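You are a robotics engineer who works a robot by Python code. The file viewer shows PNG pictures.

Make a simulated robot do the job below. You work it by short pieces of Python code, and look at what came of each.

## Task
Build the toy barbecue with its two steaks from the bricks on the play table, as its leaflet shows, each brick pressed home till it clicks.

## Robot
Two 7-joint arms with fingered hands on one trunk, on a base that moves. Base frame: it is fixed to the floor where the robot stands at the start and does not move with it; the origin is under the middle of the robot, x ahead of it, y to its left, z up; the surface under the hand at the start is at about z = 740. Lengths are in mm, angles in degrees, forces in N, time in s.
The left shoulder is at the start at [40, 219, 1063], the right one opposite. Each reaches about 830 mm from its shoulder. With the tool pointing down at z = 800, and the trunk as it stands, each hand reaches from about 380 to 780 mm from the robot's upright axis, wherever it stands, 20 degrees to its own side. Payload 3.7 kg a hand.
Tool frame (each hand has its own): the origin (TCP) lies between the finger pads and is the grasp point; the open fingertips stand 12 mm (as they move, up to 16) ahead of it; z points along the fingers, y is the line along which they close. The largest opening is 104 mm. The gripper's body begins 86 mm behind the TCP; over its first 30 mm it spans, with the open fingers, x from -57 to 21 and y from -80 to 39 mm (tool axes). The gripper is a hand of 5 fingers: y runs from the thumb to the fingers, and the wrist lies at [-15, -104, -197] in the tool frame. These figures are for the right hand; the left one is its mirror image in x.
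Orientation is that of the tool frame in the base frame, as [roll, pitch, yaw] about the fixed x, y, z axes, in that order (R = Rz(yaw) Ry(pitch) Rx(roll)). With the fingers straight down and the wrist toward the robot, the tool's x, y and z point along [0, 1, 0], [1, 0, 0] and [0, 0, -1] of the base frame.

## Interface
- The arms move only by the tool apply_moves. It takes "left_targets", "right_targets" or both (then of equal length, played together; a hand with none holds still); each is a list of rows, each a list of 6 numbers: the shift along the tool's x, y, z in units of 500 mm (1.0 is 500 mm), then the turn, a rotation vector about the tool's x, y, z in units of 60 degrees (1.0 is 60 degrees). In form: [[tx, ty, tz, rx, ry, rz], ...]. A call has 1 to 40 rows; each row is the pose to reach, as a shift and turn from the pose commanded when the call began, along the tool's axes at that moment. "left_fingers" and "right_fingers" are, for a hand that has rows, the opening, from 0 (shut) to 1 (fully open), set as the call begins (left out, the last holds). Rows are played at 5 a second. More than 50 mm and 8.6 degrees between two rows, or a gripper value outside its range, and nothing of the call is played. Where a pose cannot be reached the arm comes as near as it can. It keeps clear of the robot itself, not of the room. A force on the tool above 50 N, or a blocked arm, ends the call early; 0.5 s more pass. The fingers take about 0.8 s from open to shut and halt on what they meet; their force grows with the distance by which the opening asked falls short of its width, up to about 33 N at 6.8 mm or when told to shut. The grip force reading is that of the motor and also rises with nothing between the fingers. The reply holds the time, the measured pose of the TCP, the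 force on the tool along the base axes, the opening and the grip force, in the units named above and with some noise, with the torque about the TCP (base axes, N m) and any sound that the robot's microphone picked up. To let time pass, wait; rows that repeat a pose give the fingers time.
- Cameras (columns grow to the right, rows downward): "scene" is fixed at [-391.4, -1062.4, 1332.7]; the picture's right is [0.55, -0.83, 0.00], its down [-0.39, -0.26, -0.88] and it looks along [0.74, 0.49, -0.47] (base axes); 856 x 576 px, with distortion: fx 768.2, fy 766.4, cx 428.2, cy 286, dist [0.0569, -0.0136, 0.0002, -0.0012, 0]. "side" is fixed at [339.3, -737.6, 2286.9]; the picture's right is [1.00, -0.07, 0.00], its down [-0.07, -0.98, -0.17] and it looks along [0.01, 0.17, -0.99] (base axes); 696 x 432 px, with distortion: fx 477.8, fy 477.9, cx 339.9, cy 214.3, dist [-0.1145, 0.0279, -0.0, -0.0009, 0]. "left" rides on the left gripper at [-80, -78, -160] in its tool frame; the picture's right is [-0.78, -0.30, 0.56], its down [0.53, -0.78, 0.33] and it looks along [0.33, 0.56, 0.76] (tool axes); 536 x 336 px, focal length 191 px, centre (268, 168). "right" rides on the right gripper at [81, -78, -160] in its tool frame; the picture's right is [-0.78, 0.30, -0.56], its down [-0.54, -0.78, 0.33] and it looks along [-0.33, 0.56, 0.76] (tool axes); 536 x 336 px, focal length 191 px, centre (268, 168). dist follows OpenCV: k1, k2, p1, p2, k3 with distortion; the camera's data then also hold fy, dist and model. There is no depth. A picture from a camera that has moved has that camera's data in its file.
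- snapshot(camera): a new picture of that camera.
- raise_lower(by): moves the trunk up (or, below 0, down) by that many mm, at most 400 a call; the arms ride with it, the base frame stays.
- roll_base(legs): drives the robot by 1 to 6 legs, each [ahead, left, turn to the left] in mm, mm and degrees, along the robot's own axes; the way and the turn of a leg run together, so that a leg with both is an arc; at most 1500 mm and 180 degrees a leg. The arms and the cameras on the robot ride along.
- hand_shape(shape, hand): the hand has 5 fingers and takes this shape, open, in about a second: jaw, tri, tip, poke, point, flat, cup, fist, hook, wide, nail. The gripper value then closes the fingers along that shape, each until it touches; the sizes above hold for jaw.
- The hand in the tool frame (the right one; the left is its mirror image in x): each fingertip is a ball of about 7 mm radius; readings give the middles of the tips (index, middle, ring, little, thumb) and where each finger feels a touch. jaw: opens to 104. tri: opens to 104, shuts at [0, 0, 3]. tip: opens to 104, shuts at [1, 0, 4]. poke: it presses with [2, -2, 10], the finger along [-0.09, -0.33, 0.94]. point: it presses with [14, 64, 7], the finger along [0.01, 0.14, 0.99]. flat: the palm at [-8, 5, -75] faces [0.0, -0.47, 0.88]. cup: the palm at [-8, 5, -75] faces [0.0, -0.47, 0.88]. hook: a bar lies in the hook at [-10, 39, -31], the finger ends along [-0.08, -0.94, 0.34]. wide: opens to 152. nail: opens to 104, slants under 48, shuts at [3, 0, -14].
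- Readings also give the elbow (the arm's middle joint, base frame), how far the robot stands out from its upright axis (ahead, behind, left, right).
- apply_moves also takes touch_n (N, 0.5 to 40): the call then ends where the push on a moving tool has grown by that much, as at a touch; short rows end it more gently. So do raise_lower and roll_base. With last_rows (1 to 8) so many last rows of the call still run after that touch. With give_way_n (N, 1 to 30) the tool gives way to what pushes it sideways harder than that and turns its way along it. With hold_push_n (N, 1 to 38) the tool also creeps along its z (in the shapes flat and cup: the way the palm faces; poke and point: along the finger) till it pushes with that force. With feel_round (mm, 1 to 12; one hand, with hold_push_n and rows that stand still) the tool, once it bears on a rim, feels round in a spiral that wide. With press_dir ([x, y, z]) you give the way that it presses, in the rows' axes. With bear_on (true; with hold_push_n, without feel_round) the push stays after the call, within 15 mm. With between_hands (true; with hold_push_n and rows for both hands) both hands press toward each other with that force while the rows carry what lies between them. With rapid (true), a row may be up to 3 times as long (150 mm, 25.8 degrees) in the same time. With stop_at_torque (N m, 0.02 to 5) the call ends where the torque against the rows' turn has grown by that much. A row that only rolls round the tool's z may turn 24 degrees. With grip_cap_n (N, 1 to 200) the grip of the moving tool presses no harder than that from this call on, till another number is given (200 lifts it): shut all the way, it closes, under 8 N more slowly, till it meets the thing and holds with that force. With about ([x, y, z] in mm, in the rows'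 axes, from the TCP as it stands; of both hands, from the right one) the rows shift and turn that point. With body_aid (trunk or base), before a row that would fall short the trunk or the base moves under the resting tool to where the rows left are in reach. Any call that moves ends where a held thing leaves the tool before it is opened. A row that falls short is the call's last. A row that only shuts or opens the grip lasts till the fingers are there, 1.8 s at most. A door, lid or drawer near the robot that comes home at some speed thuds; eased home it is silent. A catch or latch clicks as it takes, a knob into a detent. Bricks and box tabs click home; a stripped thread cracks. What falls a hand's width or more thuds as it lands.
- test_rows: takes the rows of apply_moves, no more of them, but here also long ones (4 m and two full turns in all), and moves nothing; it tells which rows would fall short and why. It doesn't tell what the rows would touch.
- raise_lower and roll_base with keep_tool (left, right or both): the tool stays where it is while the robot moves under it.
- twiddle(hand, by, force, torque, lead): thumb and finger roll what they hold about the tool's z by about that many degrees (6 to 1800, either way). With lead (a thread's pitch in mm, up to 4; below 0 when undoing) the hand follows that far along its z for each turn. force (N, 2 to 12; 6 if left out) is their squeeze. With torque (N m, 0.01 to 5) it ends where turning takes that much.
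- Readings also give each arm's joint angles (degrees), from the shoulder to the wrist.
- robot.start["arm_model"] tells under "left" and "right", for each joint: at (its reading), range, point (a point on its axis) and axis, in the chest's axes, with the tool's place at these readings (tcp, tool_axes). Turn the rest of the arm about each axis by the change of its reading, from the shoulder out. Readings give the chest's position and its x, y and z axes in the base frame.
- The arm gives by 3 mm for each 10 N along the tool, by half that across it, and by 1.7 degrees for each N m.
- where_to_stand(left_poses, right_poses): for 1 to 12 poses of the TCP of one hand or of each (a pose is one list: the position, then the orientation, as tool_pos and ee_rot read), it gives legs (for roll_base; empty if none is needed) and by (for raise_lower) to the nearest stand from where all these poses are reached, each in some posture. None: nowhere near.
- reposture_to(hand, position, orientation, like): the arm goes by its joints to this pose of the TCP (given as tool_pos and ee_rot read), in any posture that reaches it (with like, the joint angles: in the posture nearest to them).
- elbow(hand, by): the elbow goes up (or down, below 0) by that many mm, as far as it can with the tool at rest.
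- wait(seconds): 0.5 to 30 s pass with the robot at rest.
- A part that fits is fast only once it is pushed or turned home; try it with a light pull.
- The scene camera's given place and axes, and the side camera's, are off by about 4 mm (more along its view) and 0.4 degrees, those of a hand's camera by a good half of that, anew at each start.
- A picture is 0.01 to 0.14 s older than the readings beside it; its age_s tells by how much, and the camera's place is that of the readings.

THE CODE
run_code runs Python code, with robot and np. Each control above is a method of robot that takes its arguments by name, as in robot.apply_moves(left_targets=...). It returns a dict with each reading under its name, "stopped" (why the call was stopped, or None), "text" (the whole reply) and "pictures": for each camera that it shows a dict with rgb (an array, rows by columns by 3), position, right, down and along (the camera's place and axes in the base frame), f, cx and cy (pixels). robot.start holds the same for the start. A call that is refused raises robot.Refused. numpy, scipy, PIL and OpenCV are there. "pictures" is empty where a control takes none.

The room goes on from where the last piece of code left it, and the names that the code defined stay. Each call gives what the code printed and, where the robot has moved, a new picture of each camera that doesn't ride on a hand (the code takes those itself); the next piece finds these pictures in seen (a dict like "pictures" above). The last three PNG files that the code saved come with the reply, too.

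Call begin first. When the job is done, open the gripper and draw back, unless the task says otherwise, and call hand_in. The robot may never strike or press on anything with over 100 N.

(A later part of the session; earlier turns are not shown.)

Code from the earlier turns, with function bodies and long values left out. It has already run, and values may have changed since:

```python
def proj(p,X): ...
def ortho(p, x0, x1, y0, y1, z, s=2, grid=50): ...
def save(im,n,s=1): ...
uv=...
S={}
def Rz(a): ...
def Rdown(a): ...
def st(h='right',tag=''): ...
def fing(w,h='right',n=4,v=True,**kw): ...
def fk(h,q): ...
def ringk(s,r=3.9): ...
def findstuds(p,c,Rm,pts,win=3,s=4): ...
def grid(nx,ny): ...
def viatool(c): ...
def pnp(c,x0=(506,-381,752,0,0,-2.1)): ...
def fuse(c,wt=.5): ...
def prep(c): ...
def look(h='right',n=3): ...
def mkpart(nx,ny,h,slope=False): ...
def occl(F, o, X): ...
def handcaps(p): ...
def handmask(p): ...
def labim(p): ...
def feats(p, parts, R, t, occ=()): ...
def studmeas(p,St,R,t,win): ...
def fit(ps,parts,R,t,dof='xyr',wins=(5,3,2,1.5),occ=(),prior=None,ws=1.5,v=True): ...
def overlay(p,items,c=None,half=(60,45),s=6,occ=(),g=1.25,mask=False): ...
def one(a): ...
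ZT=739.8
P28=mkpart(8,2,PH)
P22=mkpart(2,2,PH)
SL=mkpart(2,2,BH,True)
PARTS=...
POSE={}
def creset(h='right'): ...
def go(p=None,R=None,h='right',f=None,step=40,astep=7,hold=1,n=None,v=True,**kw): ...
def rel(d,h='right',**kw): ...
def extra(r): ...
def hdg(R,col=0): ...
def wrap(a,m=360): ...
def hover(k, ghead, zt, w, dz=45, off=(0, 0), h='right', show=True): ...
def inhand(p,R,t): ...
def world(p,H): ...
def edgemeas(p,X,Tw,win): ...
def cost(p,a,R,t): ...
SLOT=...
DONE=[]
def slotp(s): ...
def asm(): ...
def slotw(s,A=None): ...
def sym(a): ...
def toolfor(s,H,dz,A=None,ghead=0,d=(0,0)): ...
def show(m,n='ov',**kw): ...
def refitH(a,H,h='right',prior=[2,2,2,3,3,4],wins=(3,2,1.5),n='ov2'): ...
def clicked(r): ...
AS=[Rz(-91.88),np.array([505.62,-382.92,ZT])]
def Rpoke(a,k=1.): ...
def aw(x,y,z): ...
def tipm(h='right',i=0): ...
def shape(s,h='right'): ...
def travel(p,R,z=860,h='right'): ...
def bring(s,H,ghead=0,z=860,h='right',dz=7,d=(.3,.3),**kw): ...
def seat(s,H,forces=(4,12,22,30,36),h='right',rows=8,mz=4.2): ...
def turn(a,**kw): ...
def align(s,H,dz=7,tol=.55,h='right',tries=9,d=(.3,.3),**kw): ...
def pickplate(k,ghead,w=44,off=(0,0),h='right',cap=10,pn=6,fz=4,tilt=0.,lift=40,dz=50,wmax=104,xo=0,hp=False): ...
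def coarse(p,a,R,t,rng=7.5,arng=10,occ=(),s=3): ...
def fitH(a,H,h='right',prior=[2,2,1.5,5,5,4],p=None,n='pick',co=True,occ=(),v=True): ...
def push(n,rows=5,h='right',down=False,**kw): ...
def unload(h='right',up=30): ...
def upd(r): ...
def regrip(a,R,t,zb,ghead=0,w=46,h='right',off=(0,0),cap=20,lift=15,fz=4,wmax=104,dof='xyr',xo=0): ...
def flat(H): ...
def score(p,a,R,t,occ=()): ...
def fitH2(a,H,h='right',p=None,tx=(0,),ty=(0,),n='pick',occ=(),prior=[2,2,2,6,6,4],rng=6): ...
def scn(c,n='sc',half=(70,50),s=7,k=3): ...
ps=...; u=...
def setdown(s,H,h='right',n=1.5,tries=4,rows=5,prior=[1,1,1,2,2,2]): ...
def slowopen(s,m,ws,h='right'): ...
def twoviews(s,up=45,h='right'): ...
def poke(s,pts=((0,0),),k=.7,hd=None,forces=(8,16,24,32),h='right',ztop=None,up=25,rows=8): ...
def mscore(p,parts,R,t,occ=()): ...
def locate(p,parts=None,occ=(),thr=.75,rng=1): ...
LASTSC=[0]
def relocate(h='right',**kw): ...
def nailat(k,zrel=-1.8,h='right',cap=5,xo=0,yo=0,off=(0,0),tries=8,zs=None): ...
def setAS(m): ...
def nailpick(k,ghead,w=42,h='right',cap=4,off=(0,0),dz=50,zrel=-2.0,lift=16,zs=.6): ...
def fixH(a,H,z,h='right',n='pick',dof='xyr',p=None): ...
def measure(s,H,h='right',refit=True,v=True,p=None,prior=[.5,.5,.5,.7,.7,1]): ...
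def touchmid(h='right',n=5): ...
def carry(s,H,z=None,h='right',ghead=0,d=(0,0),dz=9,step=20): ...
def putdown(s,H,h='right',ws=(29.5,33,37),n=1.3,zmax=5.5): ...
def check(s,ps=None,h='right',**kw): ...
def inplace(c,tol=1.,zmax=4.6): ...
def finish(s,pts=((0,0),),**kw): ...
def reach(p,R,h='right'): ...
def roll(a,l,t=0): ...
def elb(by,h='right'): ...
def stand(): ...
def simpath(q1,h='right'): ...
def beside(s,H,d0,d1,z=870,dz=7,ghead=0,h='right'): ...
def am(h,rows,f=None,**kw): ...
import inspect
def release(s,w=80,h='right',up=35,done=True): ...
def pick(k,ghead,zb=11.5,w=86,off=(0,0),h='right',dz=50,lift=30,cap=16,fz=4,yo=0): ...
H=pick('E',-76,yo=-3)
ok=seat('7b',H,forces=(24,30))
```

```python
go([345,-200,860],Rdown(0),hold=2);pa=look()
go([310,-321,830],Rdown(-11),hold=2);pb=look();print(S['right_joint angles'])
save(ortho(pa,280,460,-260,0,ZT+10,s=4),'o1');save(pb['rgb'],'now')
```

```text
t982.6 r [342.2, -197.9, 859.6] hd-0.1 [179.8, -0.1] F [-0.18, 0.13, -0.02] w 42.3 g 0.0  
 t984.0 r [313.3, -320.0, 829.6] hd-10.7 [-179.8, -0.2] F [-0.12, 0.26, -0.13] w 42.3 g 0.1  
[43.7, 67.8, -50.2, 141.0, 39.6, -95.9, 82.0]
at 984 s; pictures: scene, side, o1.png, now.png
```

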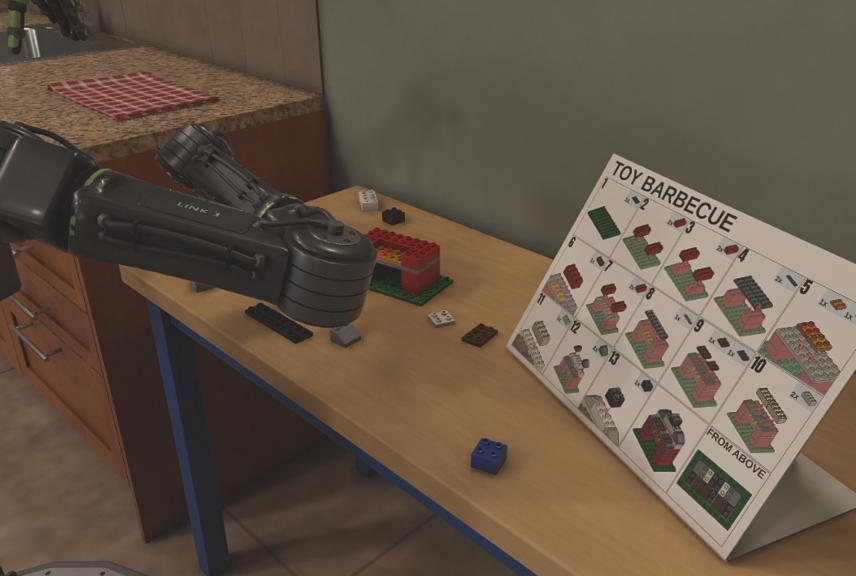

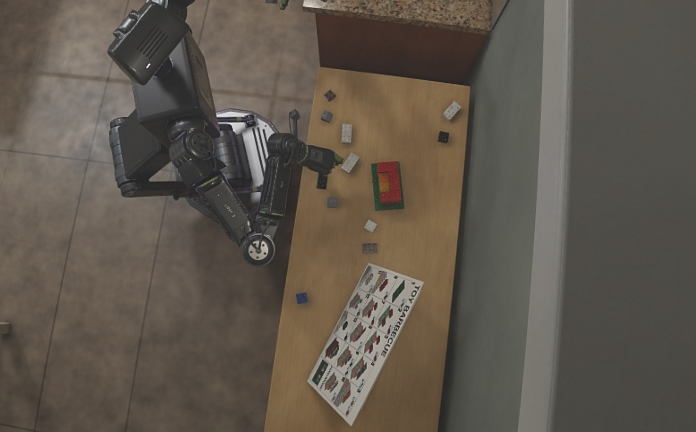

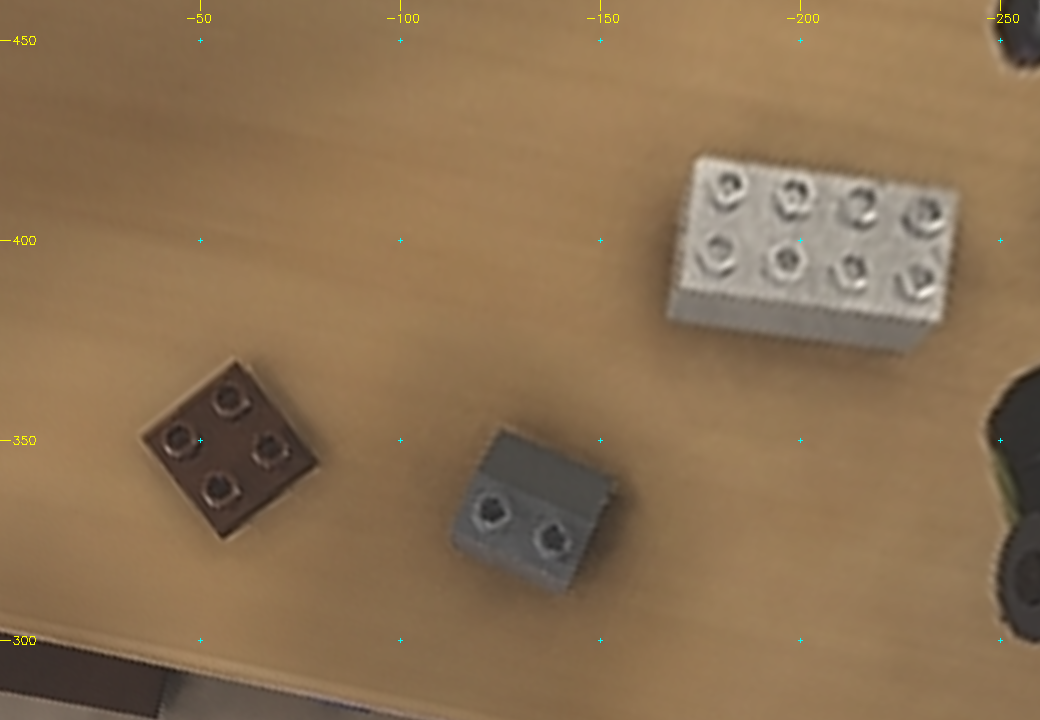

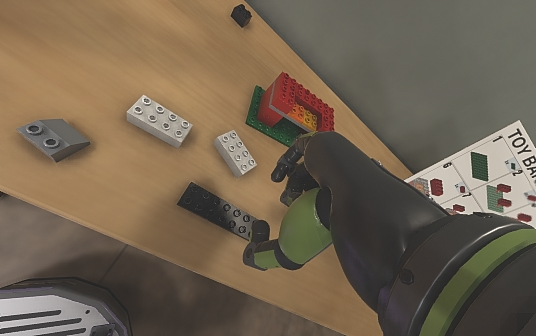

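```python
PARTS['O']=(SL,333,-133,-24);PARTS['Q']=(P22,349,-58,39)
for k in 'OQ':
    a,x,y,r=PARTS[k];R,t=coarse(pa,a,Rz(r),np.array([x,y,ZT]),rng=5,arng=7);POSE[k]=fit(pa,one(a),R,t,'xyr',wins=(3,2,1.5));print(k,score(pa,a,*POSE[k]))
save(np.hstack([overlay(pa,[(one(PARTS[k][0]),*POSE[k])],half=(50,40),s=6) for k in 'OQ']),'o1')
roll(-40,0,0)
H=nailpick('M',-11,w=42,cap=5,zrel=-1.9)
print(S['right_joint angles'])
```

```text
fit [ 333.66 -133.55  739.8 ] ang [  0.     0.   -23.57] n 79 studs 2 med 0.12 p80 0.30
O 0.8838421072286232
fit [349.23 -56.16 739.8 ] ang [ 0.    0.   38.69] n 64 studs 4 med 0.17 p80 0.33
Q 1.6159963324993756
[-152.7, -129.1, 10.3] None []
 t985.5 r [269.2, -327.0, 829.7] hd-11.1 [-180.0, 0.3] F [0.1, -0.5, 0.0] w 42.3 g 0.0  
fit [ 310.   -320.81  739.8 ] ang [ 0.    0.   78.94] n 268 studs 17 med 0.28 p80 1.43
in hand [-0.27  0.59 -1.95] tcp z 737.5
 t992.2 r [311.4, -321.6, 737.6] hd-11.1 [179.9, 0.1] F [0.02, 0.04, 0.79] w 25.3 g 5.0  ['right_touch: [[-1.6, 15.1, -6.9], -, -, -, [-2.4, -16.1, -7.1]]']
H [-0.3  -0.92 -2.48] lean [0.88 0.66] yaw 0.5 score 0.91
 t994.7 r [310.2, -320.7, 752.9] hd-11.1 [179.9, 0.1] F [-0.4, 0.0, 0.3] w 24.7 g 4.8  ['right_touch: [[-2.2, 14.7, -6.3], -, -, -, [-1.7, -15.9, -7.4]]']
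H [-0.76 -0.14 -0.76] lean [ 2.68 -0.37] yaw 0.3 score 0.94
 t996.7 r [310.3, -320.9, 752.8] hd-11.1 [179.9, 0.1] F [-0.08, -0.07, 0.04] w 24.7 g 5.0  ['right_touch: [[-2.3, 15.0, -7.6], -, -, -, [-1.2, -16.1, -7.0]]']
H [-0.74 -0.2  -0.88] lean [ 2.71 -0.24] yaw 0.3 score 0.93
[36.8, 61.6, -55.5, 128.5, 26.7, -86.3, 80.5]
at 997 s; pictures: scene, side, o1.png, pick.png
```

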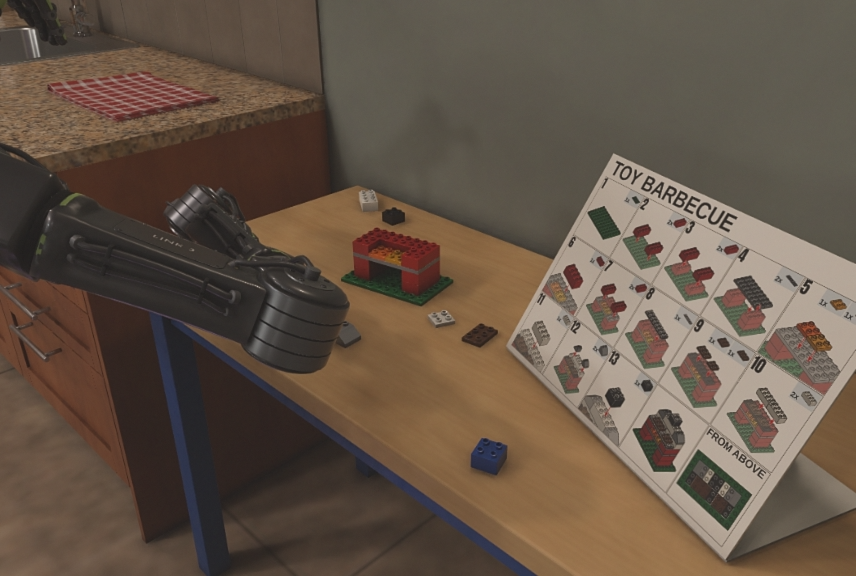

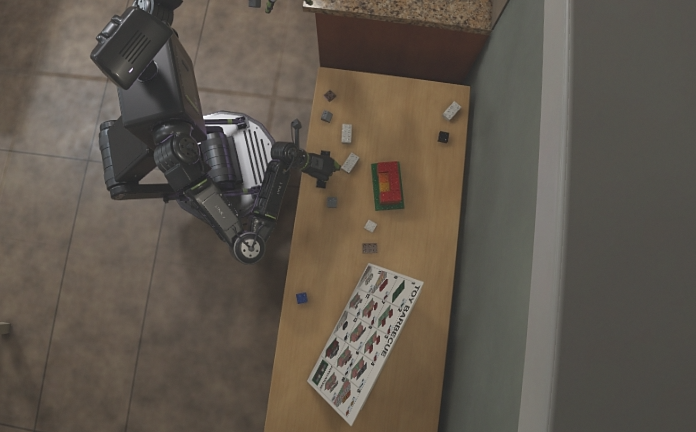

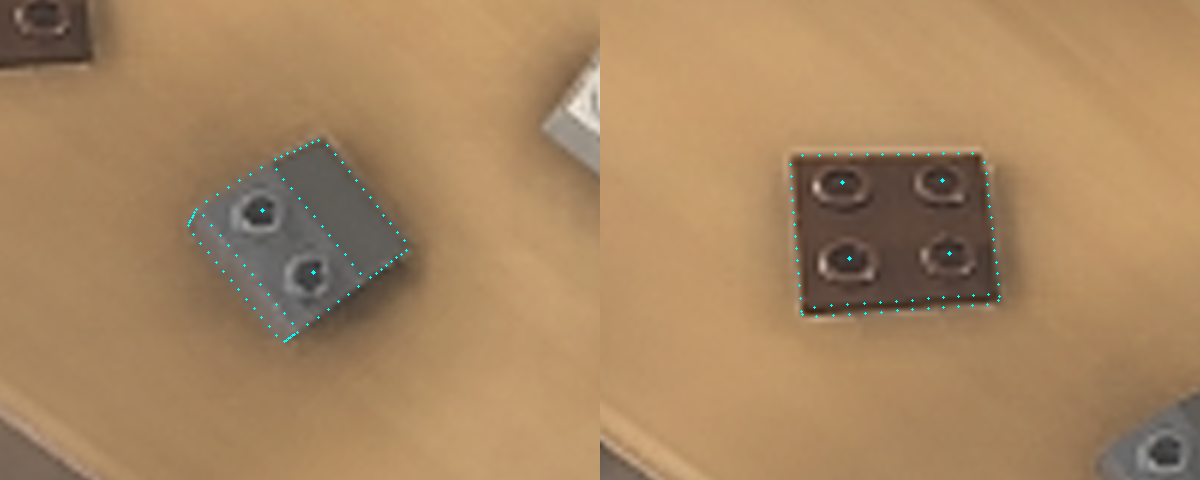

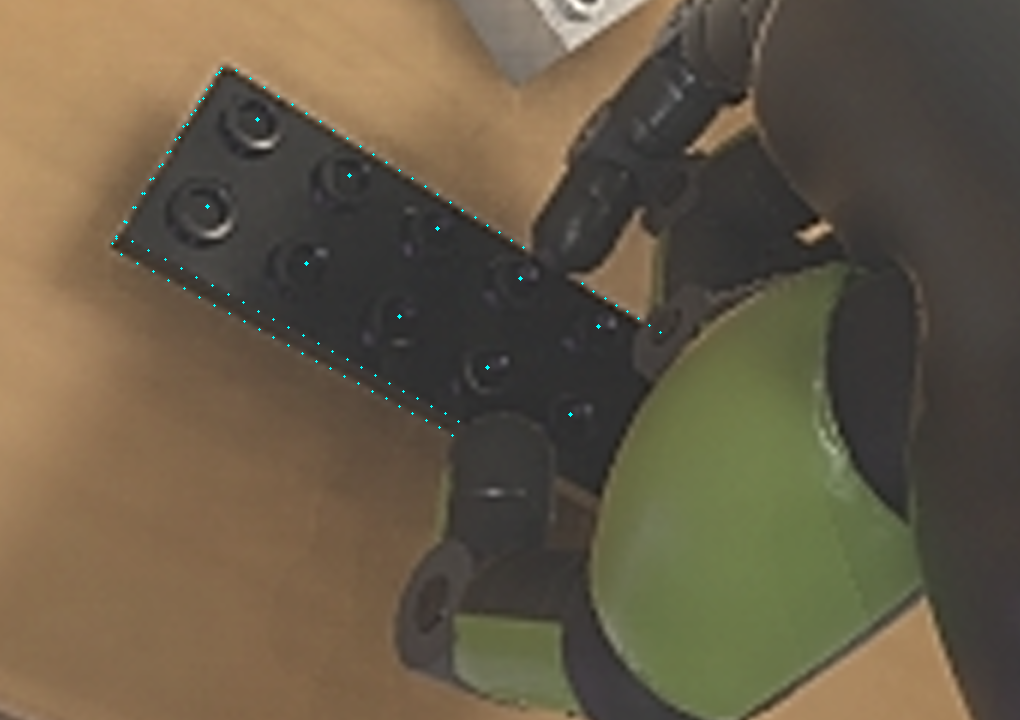

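```python
m=carry('8',H,dz=9,d=(.2,.2))
st();print(S['right_joint angles'],S['right_elbow'])
```

```text
8 err [ 1.08  0.03 28.95] yaw -0.11 lean [-3.28 -0.8 ] base [ 518.79 -390.09  740.03] -89.90 sc 1.34 0.92
8 err [ 2.74 -0.84 12.  ] yaw 1.45 lean [-1.63 -9.29] base [ 517.35 -389.44  740.02] -89.97 sc 1.44 0.53
8 err [ 0.7  -0.16  8.33] yaw 0.03 lean [-2.42 -3.38] base [ 517.41 -390.84  739.57] -89.96 sc 1.26 0.94
 t1004.0 r [503.2, -390.4, 818.0] hd-0.9 [-179.5, -2.8] F [-0.45, -0.01, -0.86] w 24.6 g 4.8  ['right_touch: [[-2.0, 14.6, -6.9], -, -, -, [-2.0, -17.5, -6.8]]']
[56.1, 53.7, -48.5, 84.2, 50.9, -68.3, 35.4] [145.3, -547.1, 971.6]
at 1004 s; pictures: scene, side, ov.png
```

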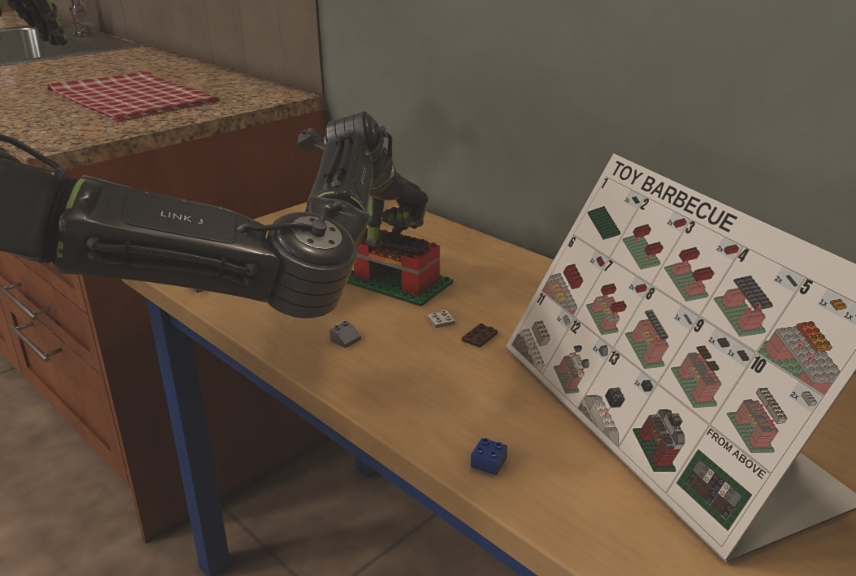

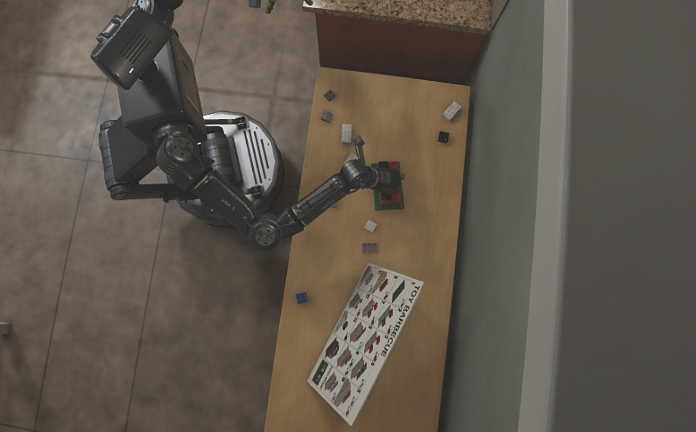

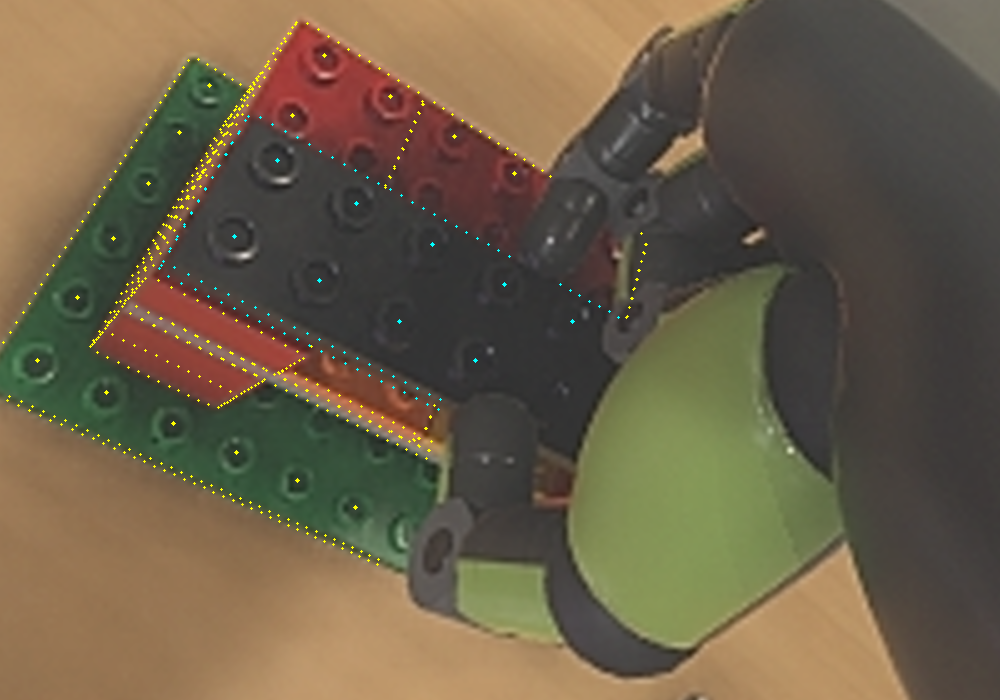

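```python
H2=fitH2(P28,H,ty=(-3,0,3),tx=(-2,0,2))
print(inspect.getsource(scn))
ps=scn('scene')
R_,t_=world(look(),H2)
save(overlay(ps,[(one(P28),R_,t_),(asm(),*AS)],half=(60,45),s=9),'o1')
uv=proj(ps,t_);u,v=int(uv[0]),int(uv[1]);save(ps['rgb'][v-45:v+45,u-60:u+60],'o2',9)
```

```text
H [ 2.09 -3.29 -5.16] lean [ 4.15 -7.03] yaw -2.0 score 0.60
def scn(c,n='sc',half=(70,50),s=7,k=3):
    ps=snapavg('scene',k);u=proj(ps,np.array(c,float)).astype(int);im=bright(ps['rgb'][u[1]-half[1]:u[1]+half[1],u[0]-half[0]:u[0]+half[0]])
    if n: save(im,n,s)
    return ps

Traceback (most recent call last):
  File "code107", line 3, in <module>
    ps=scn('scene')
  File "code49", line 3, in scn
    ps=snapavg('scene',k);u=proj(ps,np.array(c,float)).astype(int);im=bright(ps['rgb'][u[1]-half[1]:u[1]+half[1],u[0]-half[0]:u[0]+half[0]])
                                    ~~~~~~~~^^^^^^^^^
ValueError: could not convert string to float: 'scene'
at 1004 s; pictures: pick.png
```

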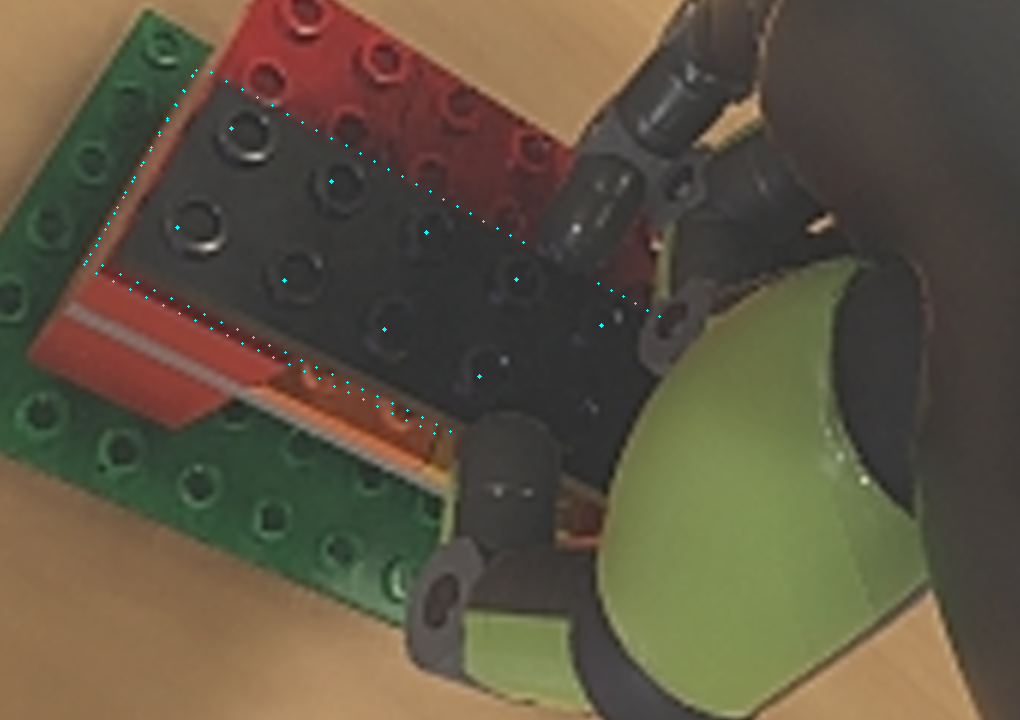

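```python
H2=inhand(m['p'],m['Rh'],m['th']);print(H2[1],np.degrees(np.arcsin(H2[0][:2,2])),hdg(H2[0]))
ps=scn(m['th'],half=(55,42),s=10)
save(overlay(ps,[(one(P28),m['Rh'],m['th']),(asm(),*AS)],half=(55,42),s=10),'o1')
```

```text
[-0.97 -1.14 -0.85] [ 5.11 -3.9 ] -0.9547303301502087
at 1004 s; pictures: sc.png, o1.png
```

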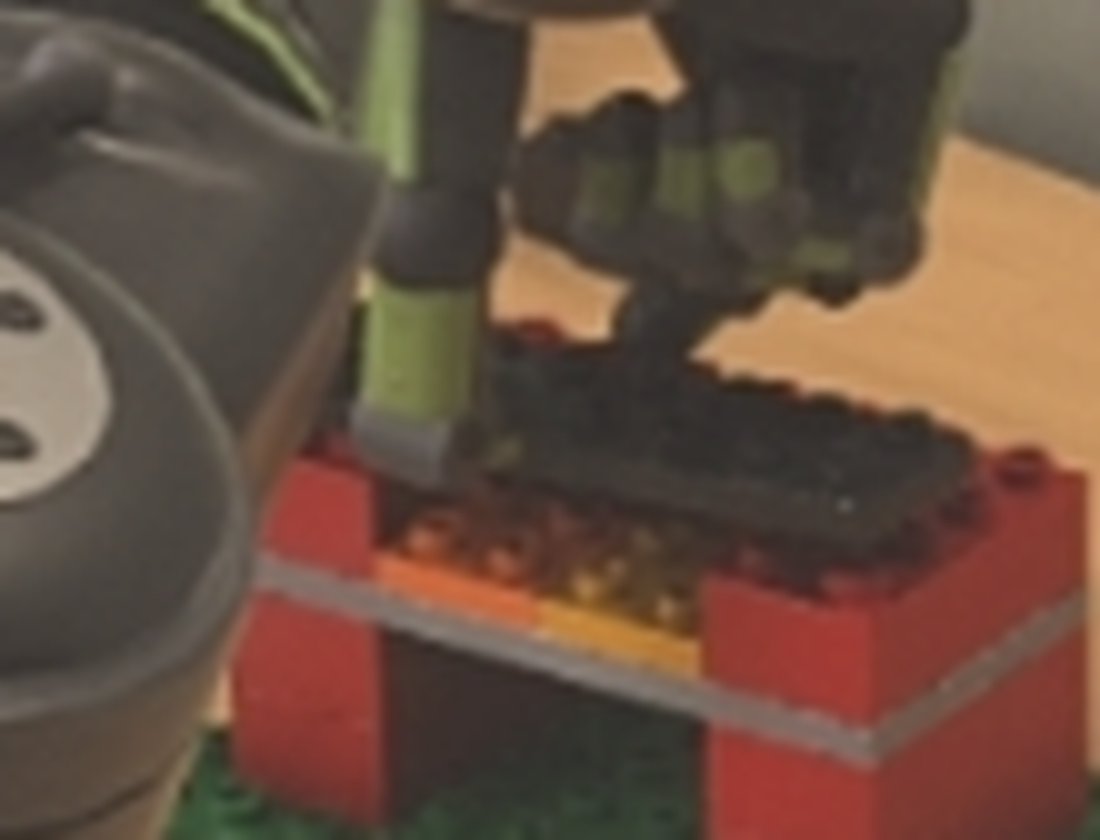

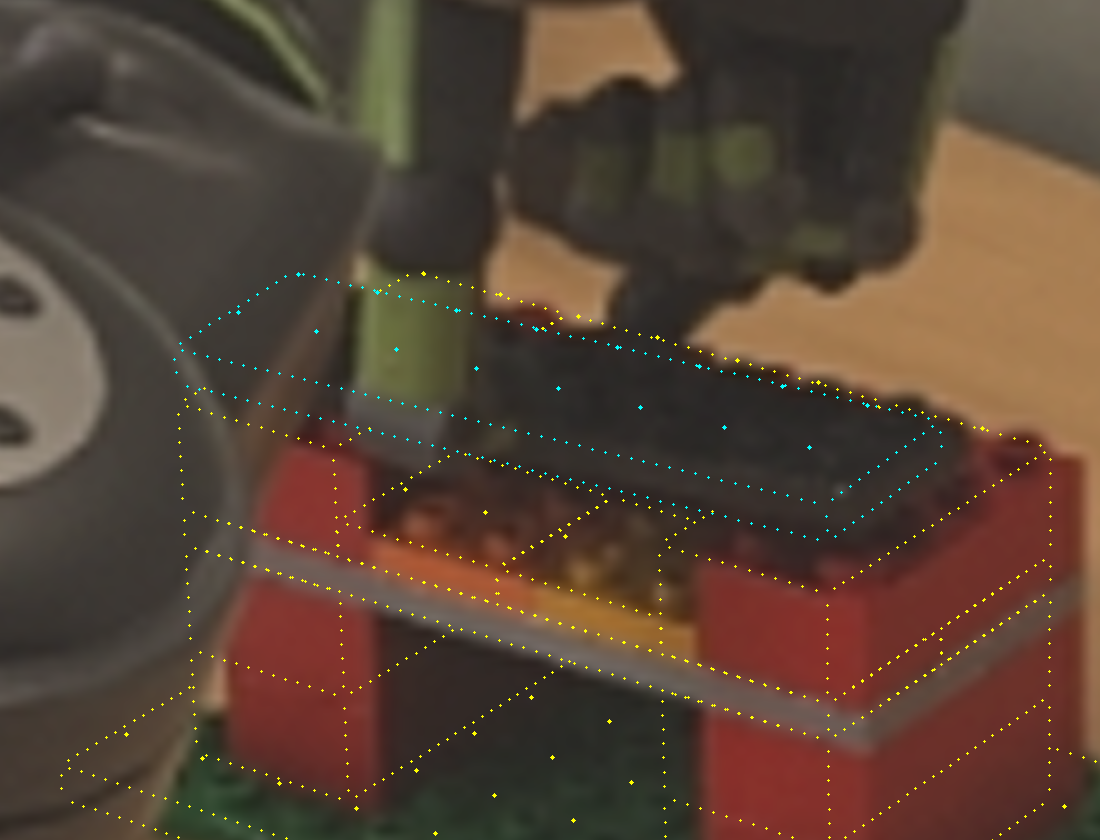

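```python
H=H2
m=setdown('8',H,n=1.3,tries=6,prior=[1,1,1,3,3,2])
```

```text
push1.3 t1005.2 r [502.6, -389.7, 815.6] hd-0.9 [-179.5, -2.8] F [-0.18, -0.06, -0.22] w 24.6 g 5.1  ['right_touch: [[-2.2, 14.6, -7.6], -, -, -, [-2.2, -16.9, -7.8]]']
8 err [ 0.74 -0.09  5.87] yaw -0.07 lean [-1.65 -3.65] base [ 517.65 -390.38  739.93] -90.05 sc 1.19 0.92
push1.3 t1006.7 r [503.0, -390.3, 812.3] hd-0.9 [-179.5, -2.8] F [-0.05, 0.28, -0.25] w 24.6 g 5.2  ['right_touch: [[-1.8, 14.5, -7.4], -, -, -, [-1.8, -17.5, -6.1]]']
8 err [0.7  0.65 5.41] yaw 0.56 lean [ -1.81 -16.39] base [ 518.19 -389.9   740.28] -90.23 sc 1.23 0.69
push1.3 t1007.9 r [503.8, -389.1, 812.4] hd-0.9 [-179.5, -2.8] F [0.2, 0.12, 1.14] w 24.6 g 5.4  ['right_touch: [[-3.1, 14.9, -6.2], -, -, -, [-2.5, -16.5, -6.8]]']
8 err [0.6  0.88 5.58] yaw 0.52 lean [ -2.27 -19.58] base [ 518.55 -389.96  739.97] -90.21 sc 1.35 0.67
at 1008 s; pictures: scene, side, ov.png
```

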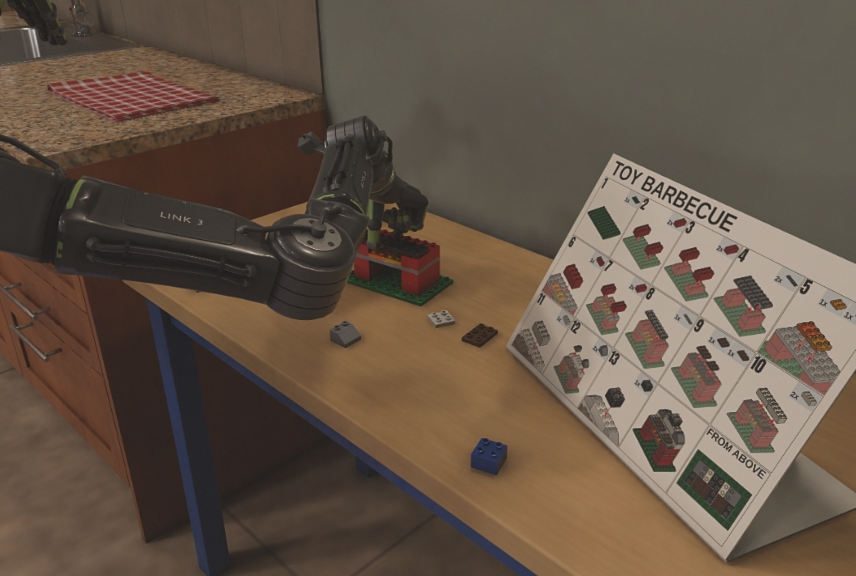

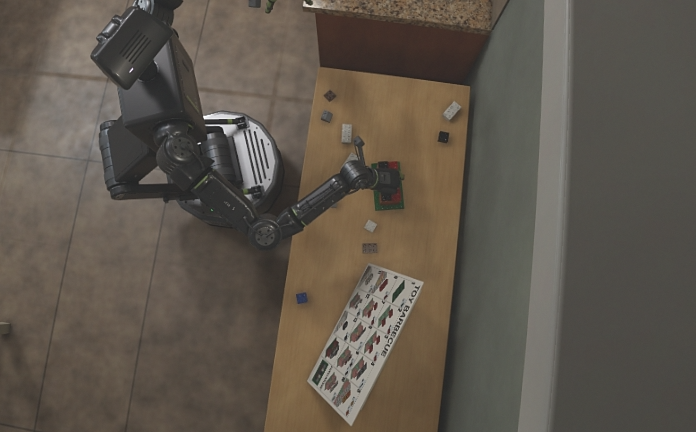

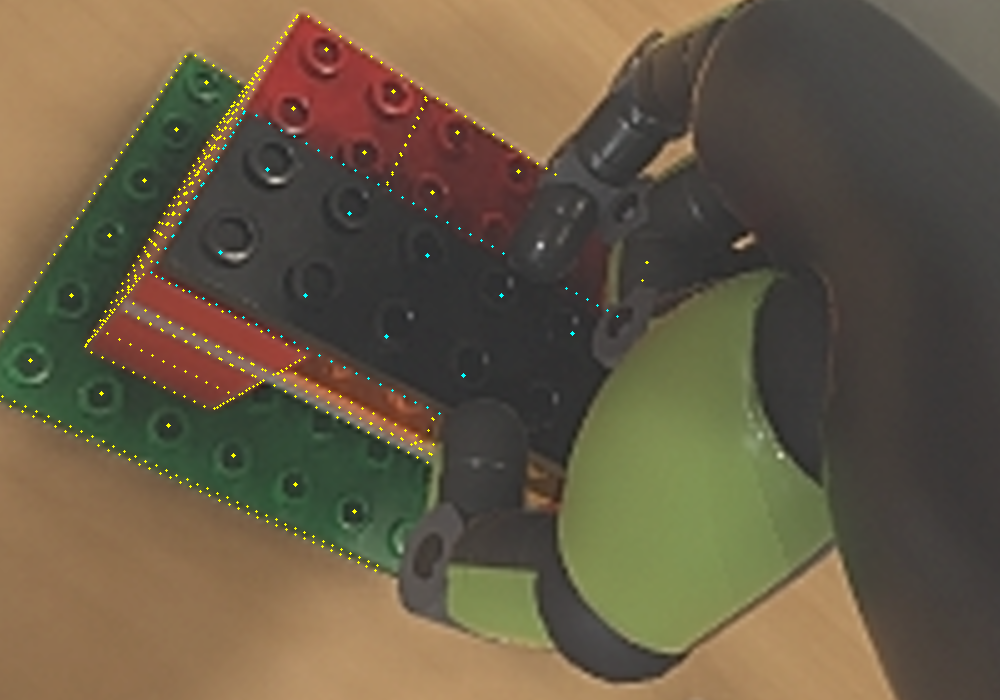

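```python
p=look();A=m['A'];R0,t0=slotw('8',A);oc=[(b,A[0]@R_,A[0]@t_+A[1]) for b,R_,t_ in asm()]
for z0 in (3.3,4.6):
    Rh,th=fit(p,one(P28),R0,t0+[0,0,z0],'xyr',wins=(2,1.5,1.2),occ=oc,v=False,ws=2.5)
    print(z0,A[0].T@(th-t0),wrap(hdg(Rh)-hdg(R0),180),score(p,P28,Rh,th,oc))
Rh,th=fit(p,one(P28),R0,t0+[0,0,3.3],'xyzr',wins=(2,1.5,1.2),occ=oc,v=False,ws=2.5)
print(A[0].T@(th-t0),wrap(hdg(Rh)-hdg(R0),180),score(p,P28,Rh,th,oc),inhand(p,Rh,th)[1])
m.update(p=p,Rh=Rh,th=th);show(m,half=(100,70),s=6)
ps=scn(m['th'],half=(55,42),s=10)
```

```text
3.3 [ 0.55 -0.14  3.3 ] 0.19008696258372026 0.9529971621786045
4.6 [ 0.43 -0.49  4.6 ] 0.5257512420696315 0.8903299475116357
[ 0.28 -1.47  6.59] 0.408488869348119 0.7814658342322804 [-0.52 -2.75 -4.82]
at 1008 s; pictures: ov.png, sc.png
```

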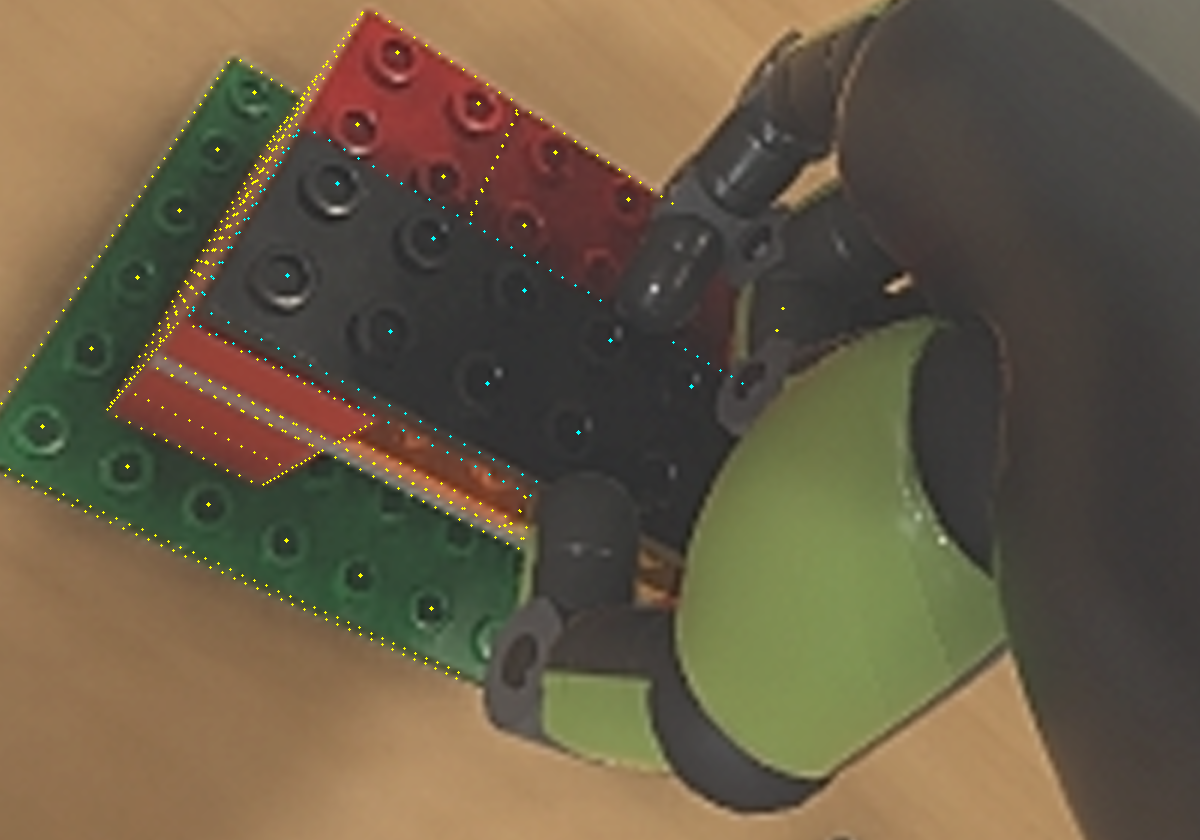

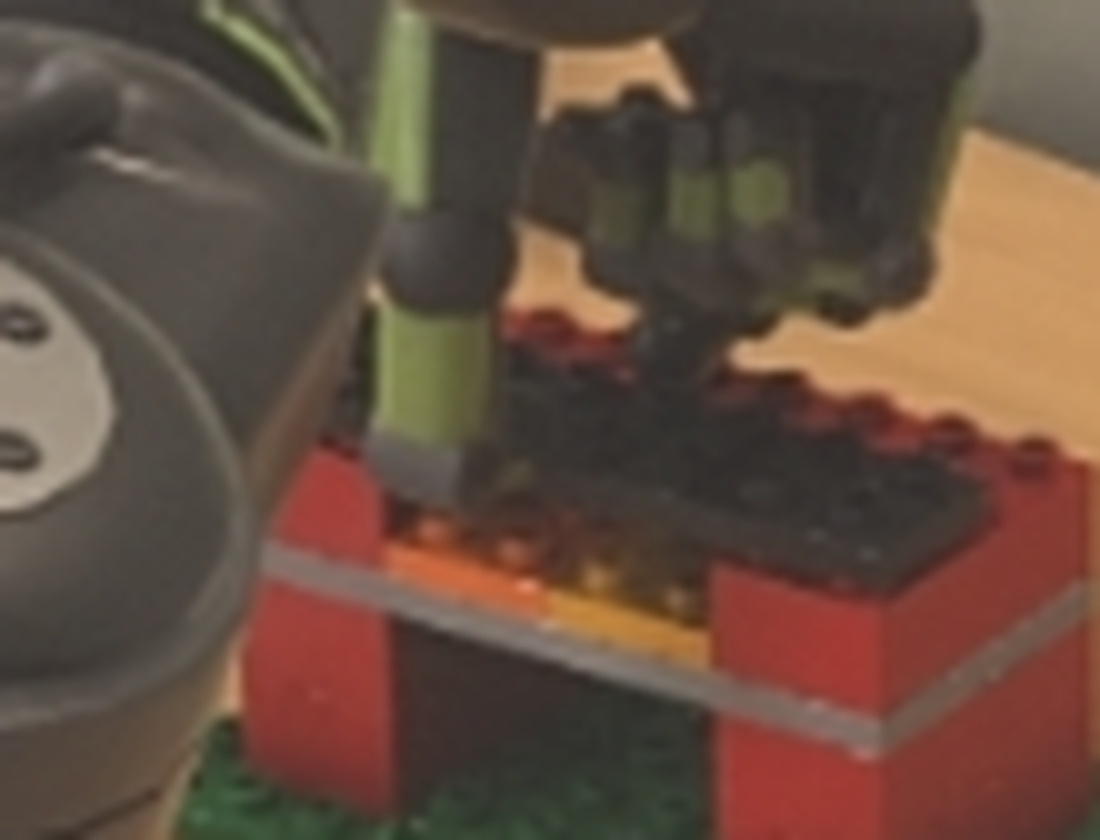

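```python
def flatm(s,z0=3.3,p=None,h='right',v=True):
    p=p or look(h);a=SLOT[s][0];A=locate(p,occ=[(a,*slotw(s))],thr=.6);R0,t0=slotw(s,A);oc=[(b,A[0]@R_,A[0]@t_+A[1]) for b,R_,t_ in asm()]
    Rh,th=fit(p,one(a),R0,t0+[0,0,z0],'xyr',wins=(2,1.5,1.2),occ=oc,v=False,ws=2.5)
    e=A[0].T@(th-t0);ea=wrap(hdg(Rh)-hdg(R0),sym(a));sc=score(p,a,Rh,th,oc)
    if v: print(s,'flat err',e,'yaw %.2f'%ea,'base',A[1],'sc %.2f %.2f'%(LASTSC[0],sc))
    return dict(p=p,A=A,e=e,ea=ea,Rh=Rh,th=th,s=s,sc=sc)
for w in (29,33,36.5):
    fing(w,n=2);m=flatm('8')
setAS(m)
creset('right');rel((0,0,7),step=1.5,hold=0,v=False);rel((0,0,22),step=6,v=False)
c=check('8',twoviews('8'),z0=3.5)
```

```text
t1009.2 r [502.4, -388.1, 811.8] hd-0.9 [-179.5, -2.8] F [0.01, 0.01, 0.69] w 30.0 g 0.0  ['right_touch: [-, -, -, -, [-2.6, -17.3, -8.3]]']
8 flat err [ 0.5  -0.27  3.3 ] yaw 0.17 base [ 517.97 -389.52  739.94] sc 1.36 0.81
 t1009.8 r [502.6, -388.3, 811.9] hd-0.9 [-179.5, -2.8] F [-0.16, -0.07, -0.11] w 33.5 g 0.0  
8 flat err [0.54 0.02 3.3 ] yaw 0.48 base [ 517.87 -389.52  740.06] sc 1.29 0.84
 t1010.4 r [502.6, -388.2, 812.0] hd-0.9 [-179.5, -2.8] F [0.66, 0.29, -0.1] w 35.9 g 0.1  
8 flat err [ 0.53 -0.24  3.3 ] yaw 0.12 base [ 517.87 -389.53  740.  ] sc 1.33 0.89
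check 8 err [0.14 0.39 3.28] yaw 0.03 lean [-0.08 -3.92] base [ 518.06 -390.38  739.8 ] -90.12 moved 0.4 score [1.27 1.  ]
at 1016 s; pictures: scene, side, ov.png
```

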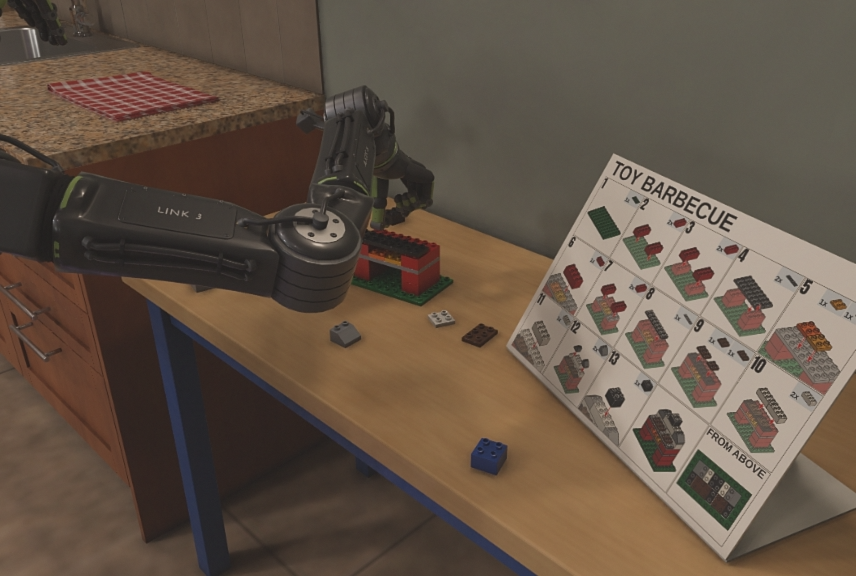

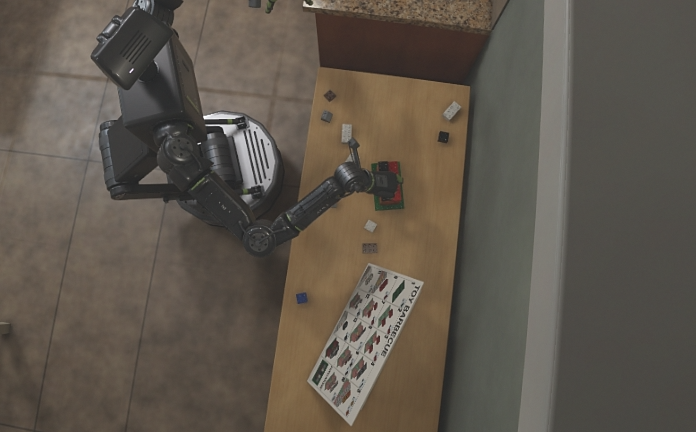

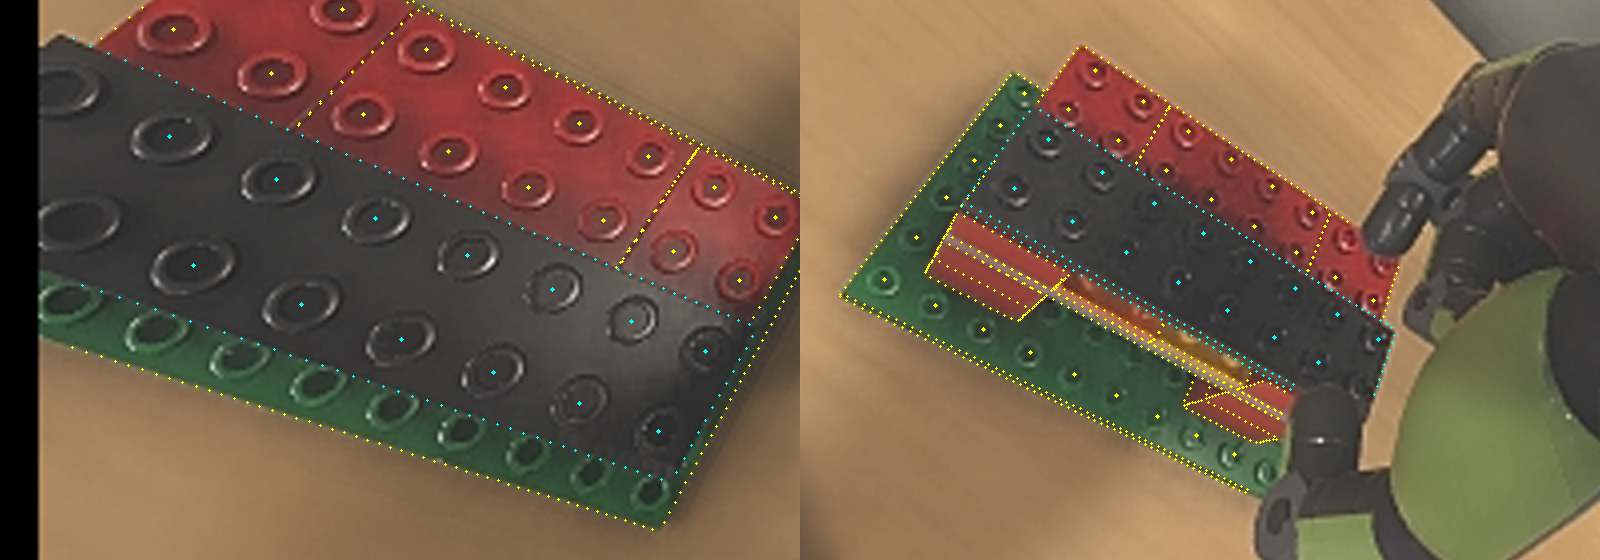

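```python
ok=finish('8',pts=((0,1.5),),forces=(8,16,24,31));print(ok,DONE)
```

```text
push3 t1022.3 r [500.9, -391.6, 832.2] hd-1.2 [160.6, -5.2] F [-0.2, -0.03, 2.1] w 0.1 g 0.0  ['right_touch: [[5.8, -7.4, 6.8], -, -, -, -]']
  tip [ -2.69 -11.7    6.86]
push8 t1024.4 r [499.3, -392.2, 831.1] hd-1.3 [160.3, -5.1] F [-1.44, -0.88, 6.08] w 0.1 g 0.0  ['right_touch: [[4.9, -6.9, 5.3], -, -, -, -]']
  tip [-1.28 -7.89  5.42]
push16 t1026.5 r [497.3, -391.4, 827.2] hd-1.3 [159.9, -5.2] F [-1.94, -3.23, 13.14] w 0.1 g 0.0  ['right_touch: [[5.4, -6.2, 5.7], -, -, -, -]']
  tip [-2.08 -9.88  1.49]
push24 t1028.6 r [497.1, -391.3, 826.9] hd-1.2 [159.4, -5.3] F [-3.72, -3.55, 22.6] w 0.1 g 0.0  ['right_touch: [[4.9, -5.3, 4.7], -, -, -, -]']
  tip [ -2.17 -10.07   1.15]
push31 t1030.7 r [498.3, -392.0, 826.4] hd-1.1 [159.0, -5.4] F [-4.23, -4.16, 29.87] w 0.1 g 0.2  ['right_touch: [[4.1, -5.0, 5.5], -, -, -, -]']
  tip [-1.46 -8.86  0.62]
clicked False
check 8 err [0.11 0.12 2.2 ] yaw 0.02 lean [ 0.15 -8.08] base [ 520.98 -388.46  739.8 ] -90.27 moved 0.4 score [1.6  0.96]
False ['2a', '2b', '3a', '3b', '4f', '4b', '5o', '5y', '6', '7a', '7b']
at 1038 s; pictures: scene, side, ov.png
```

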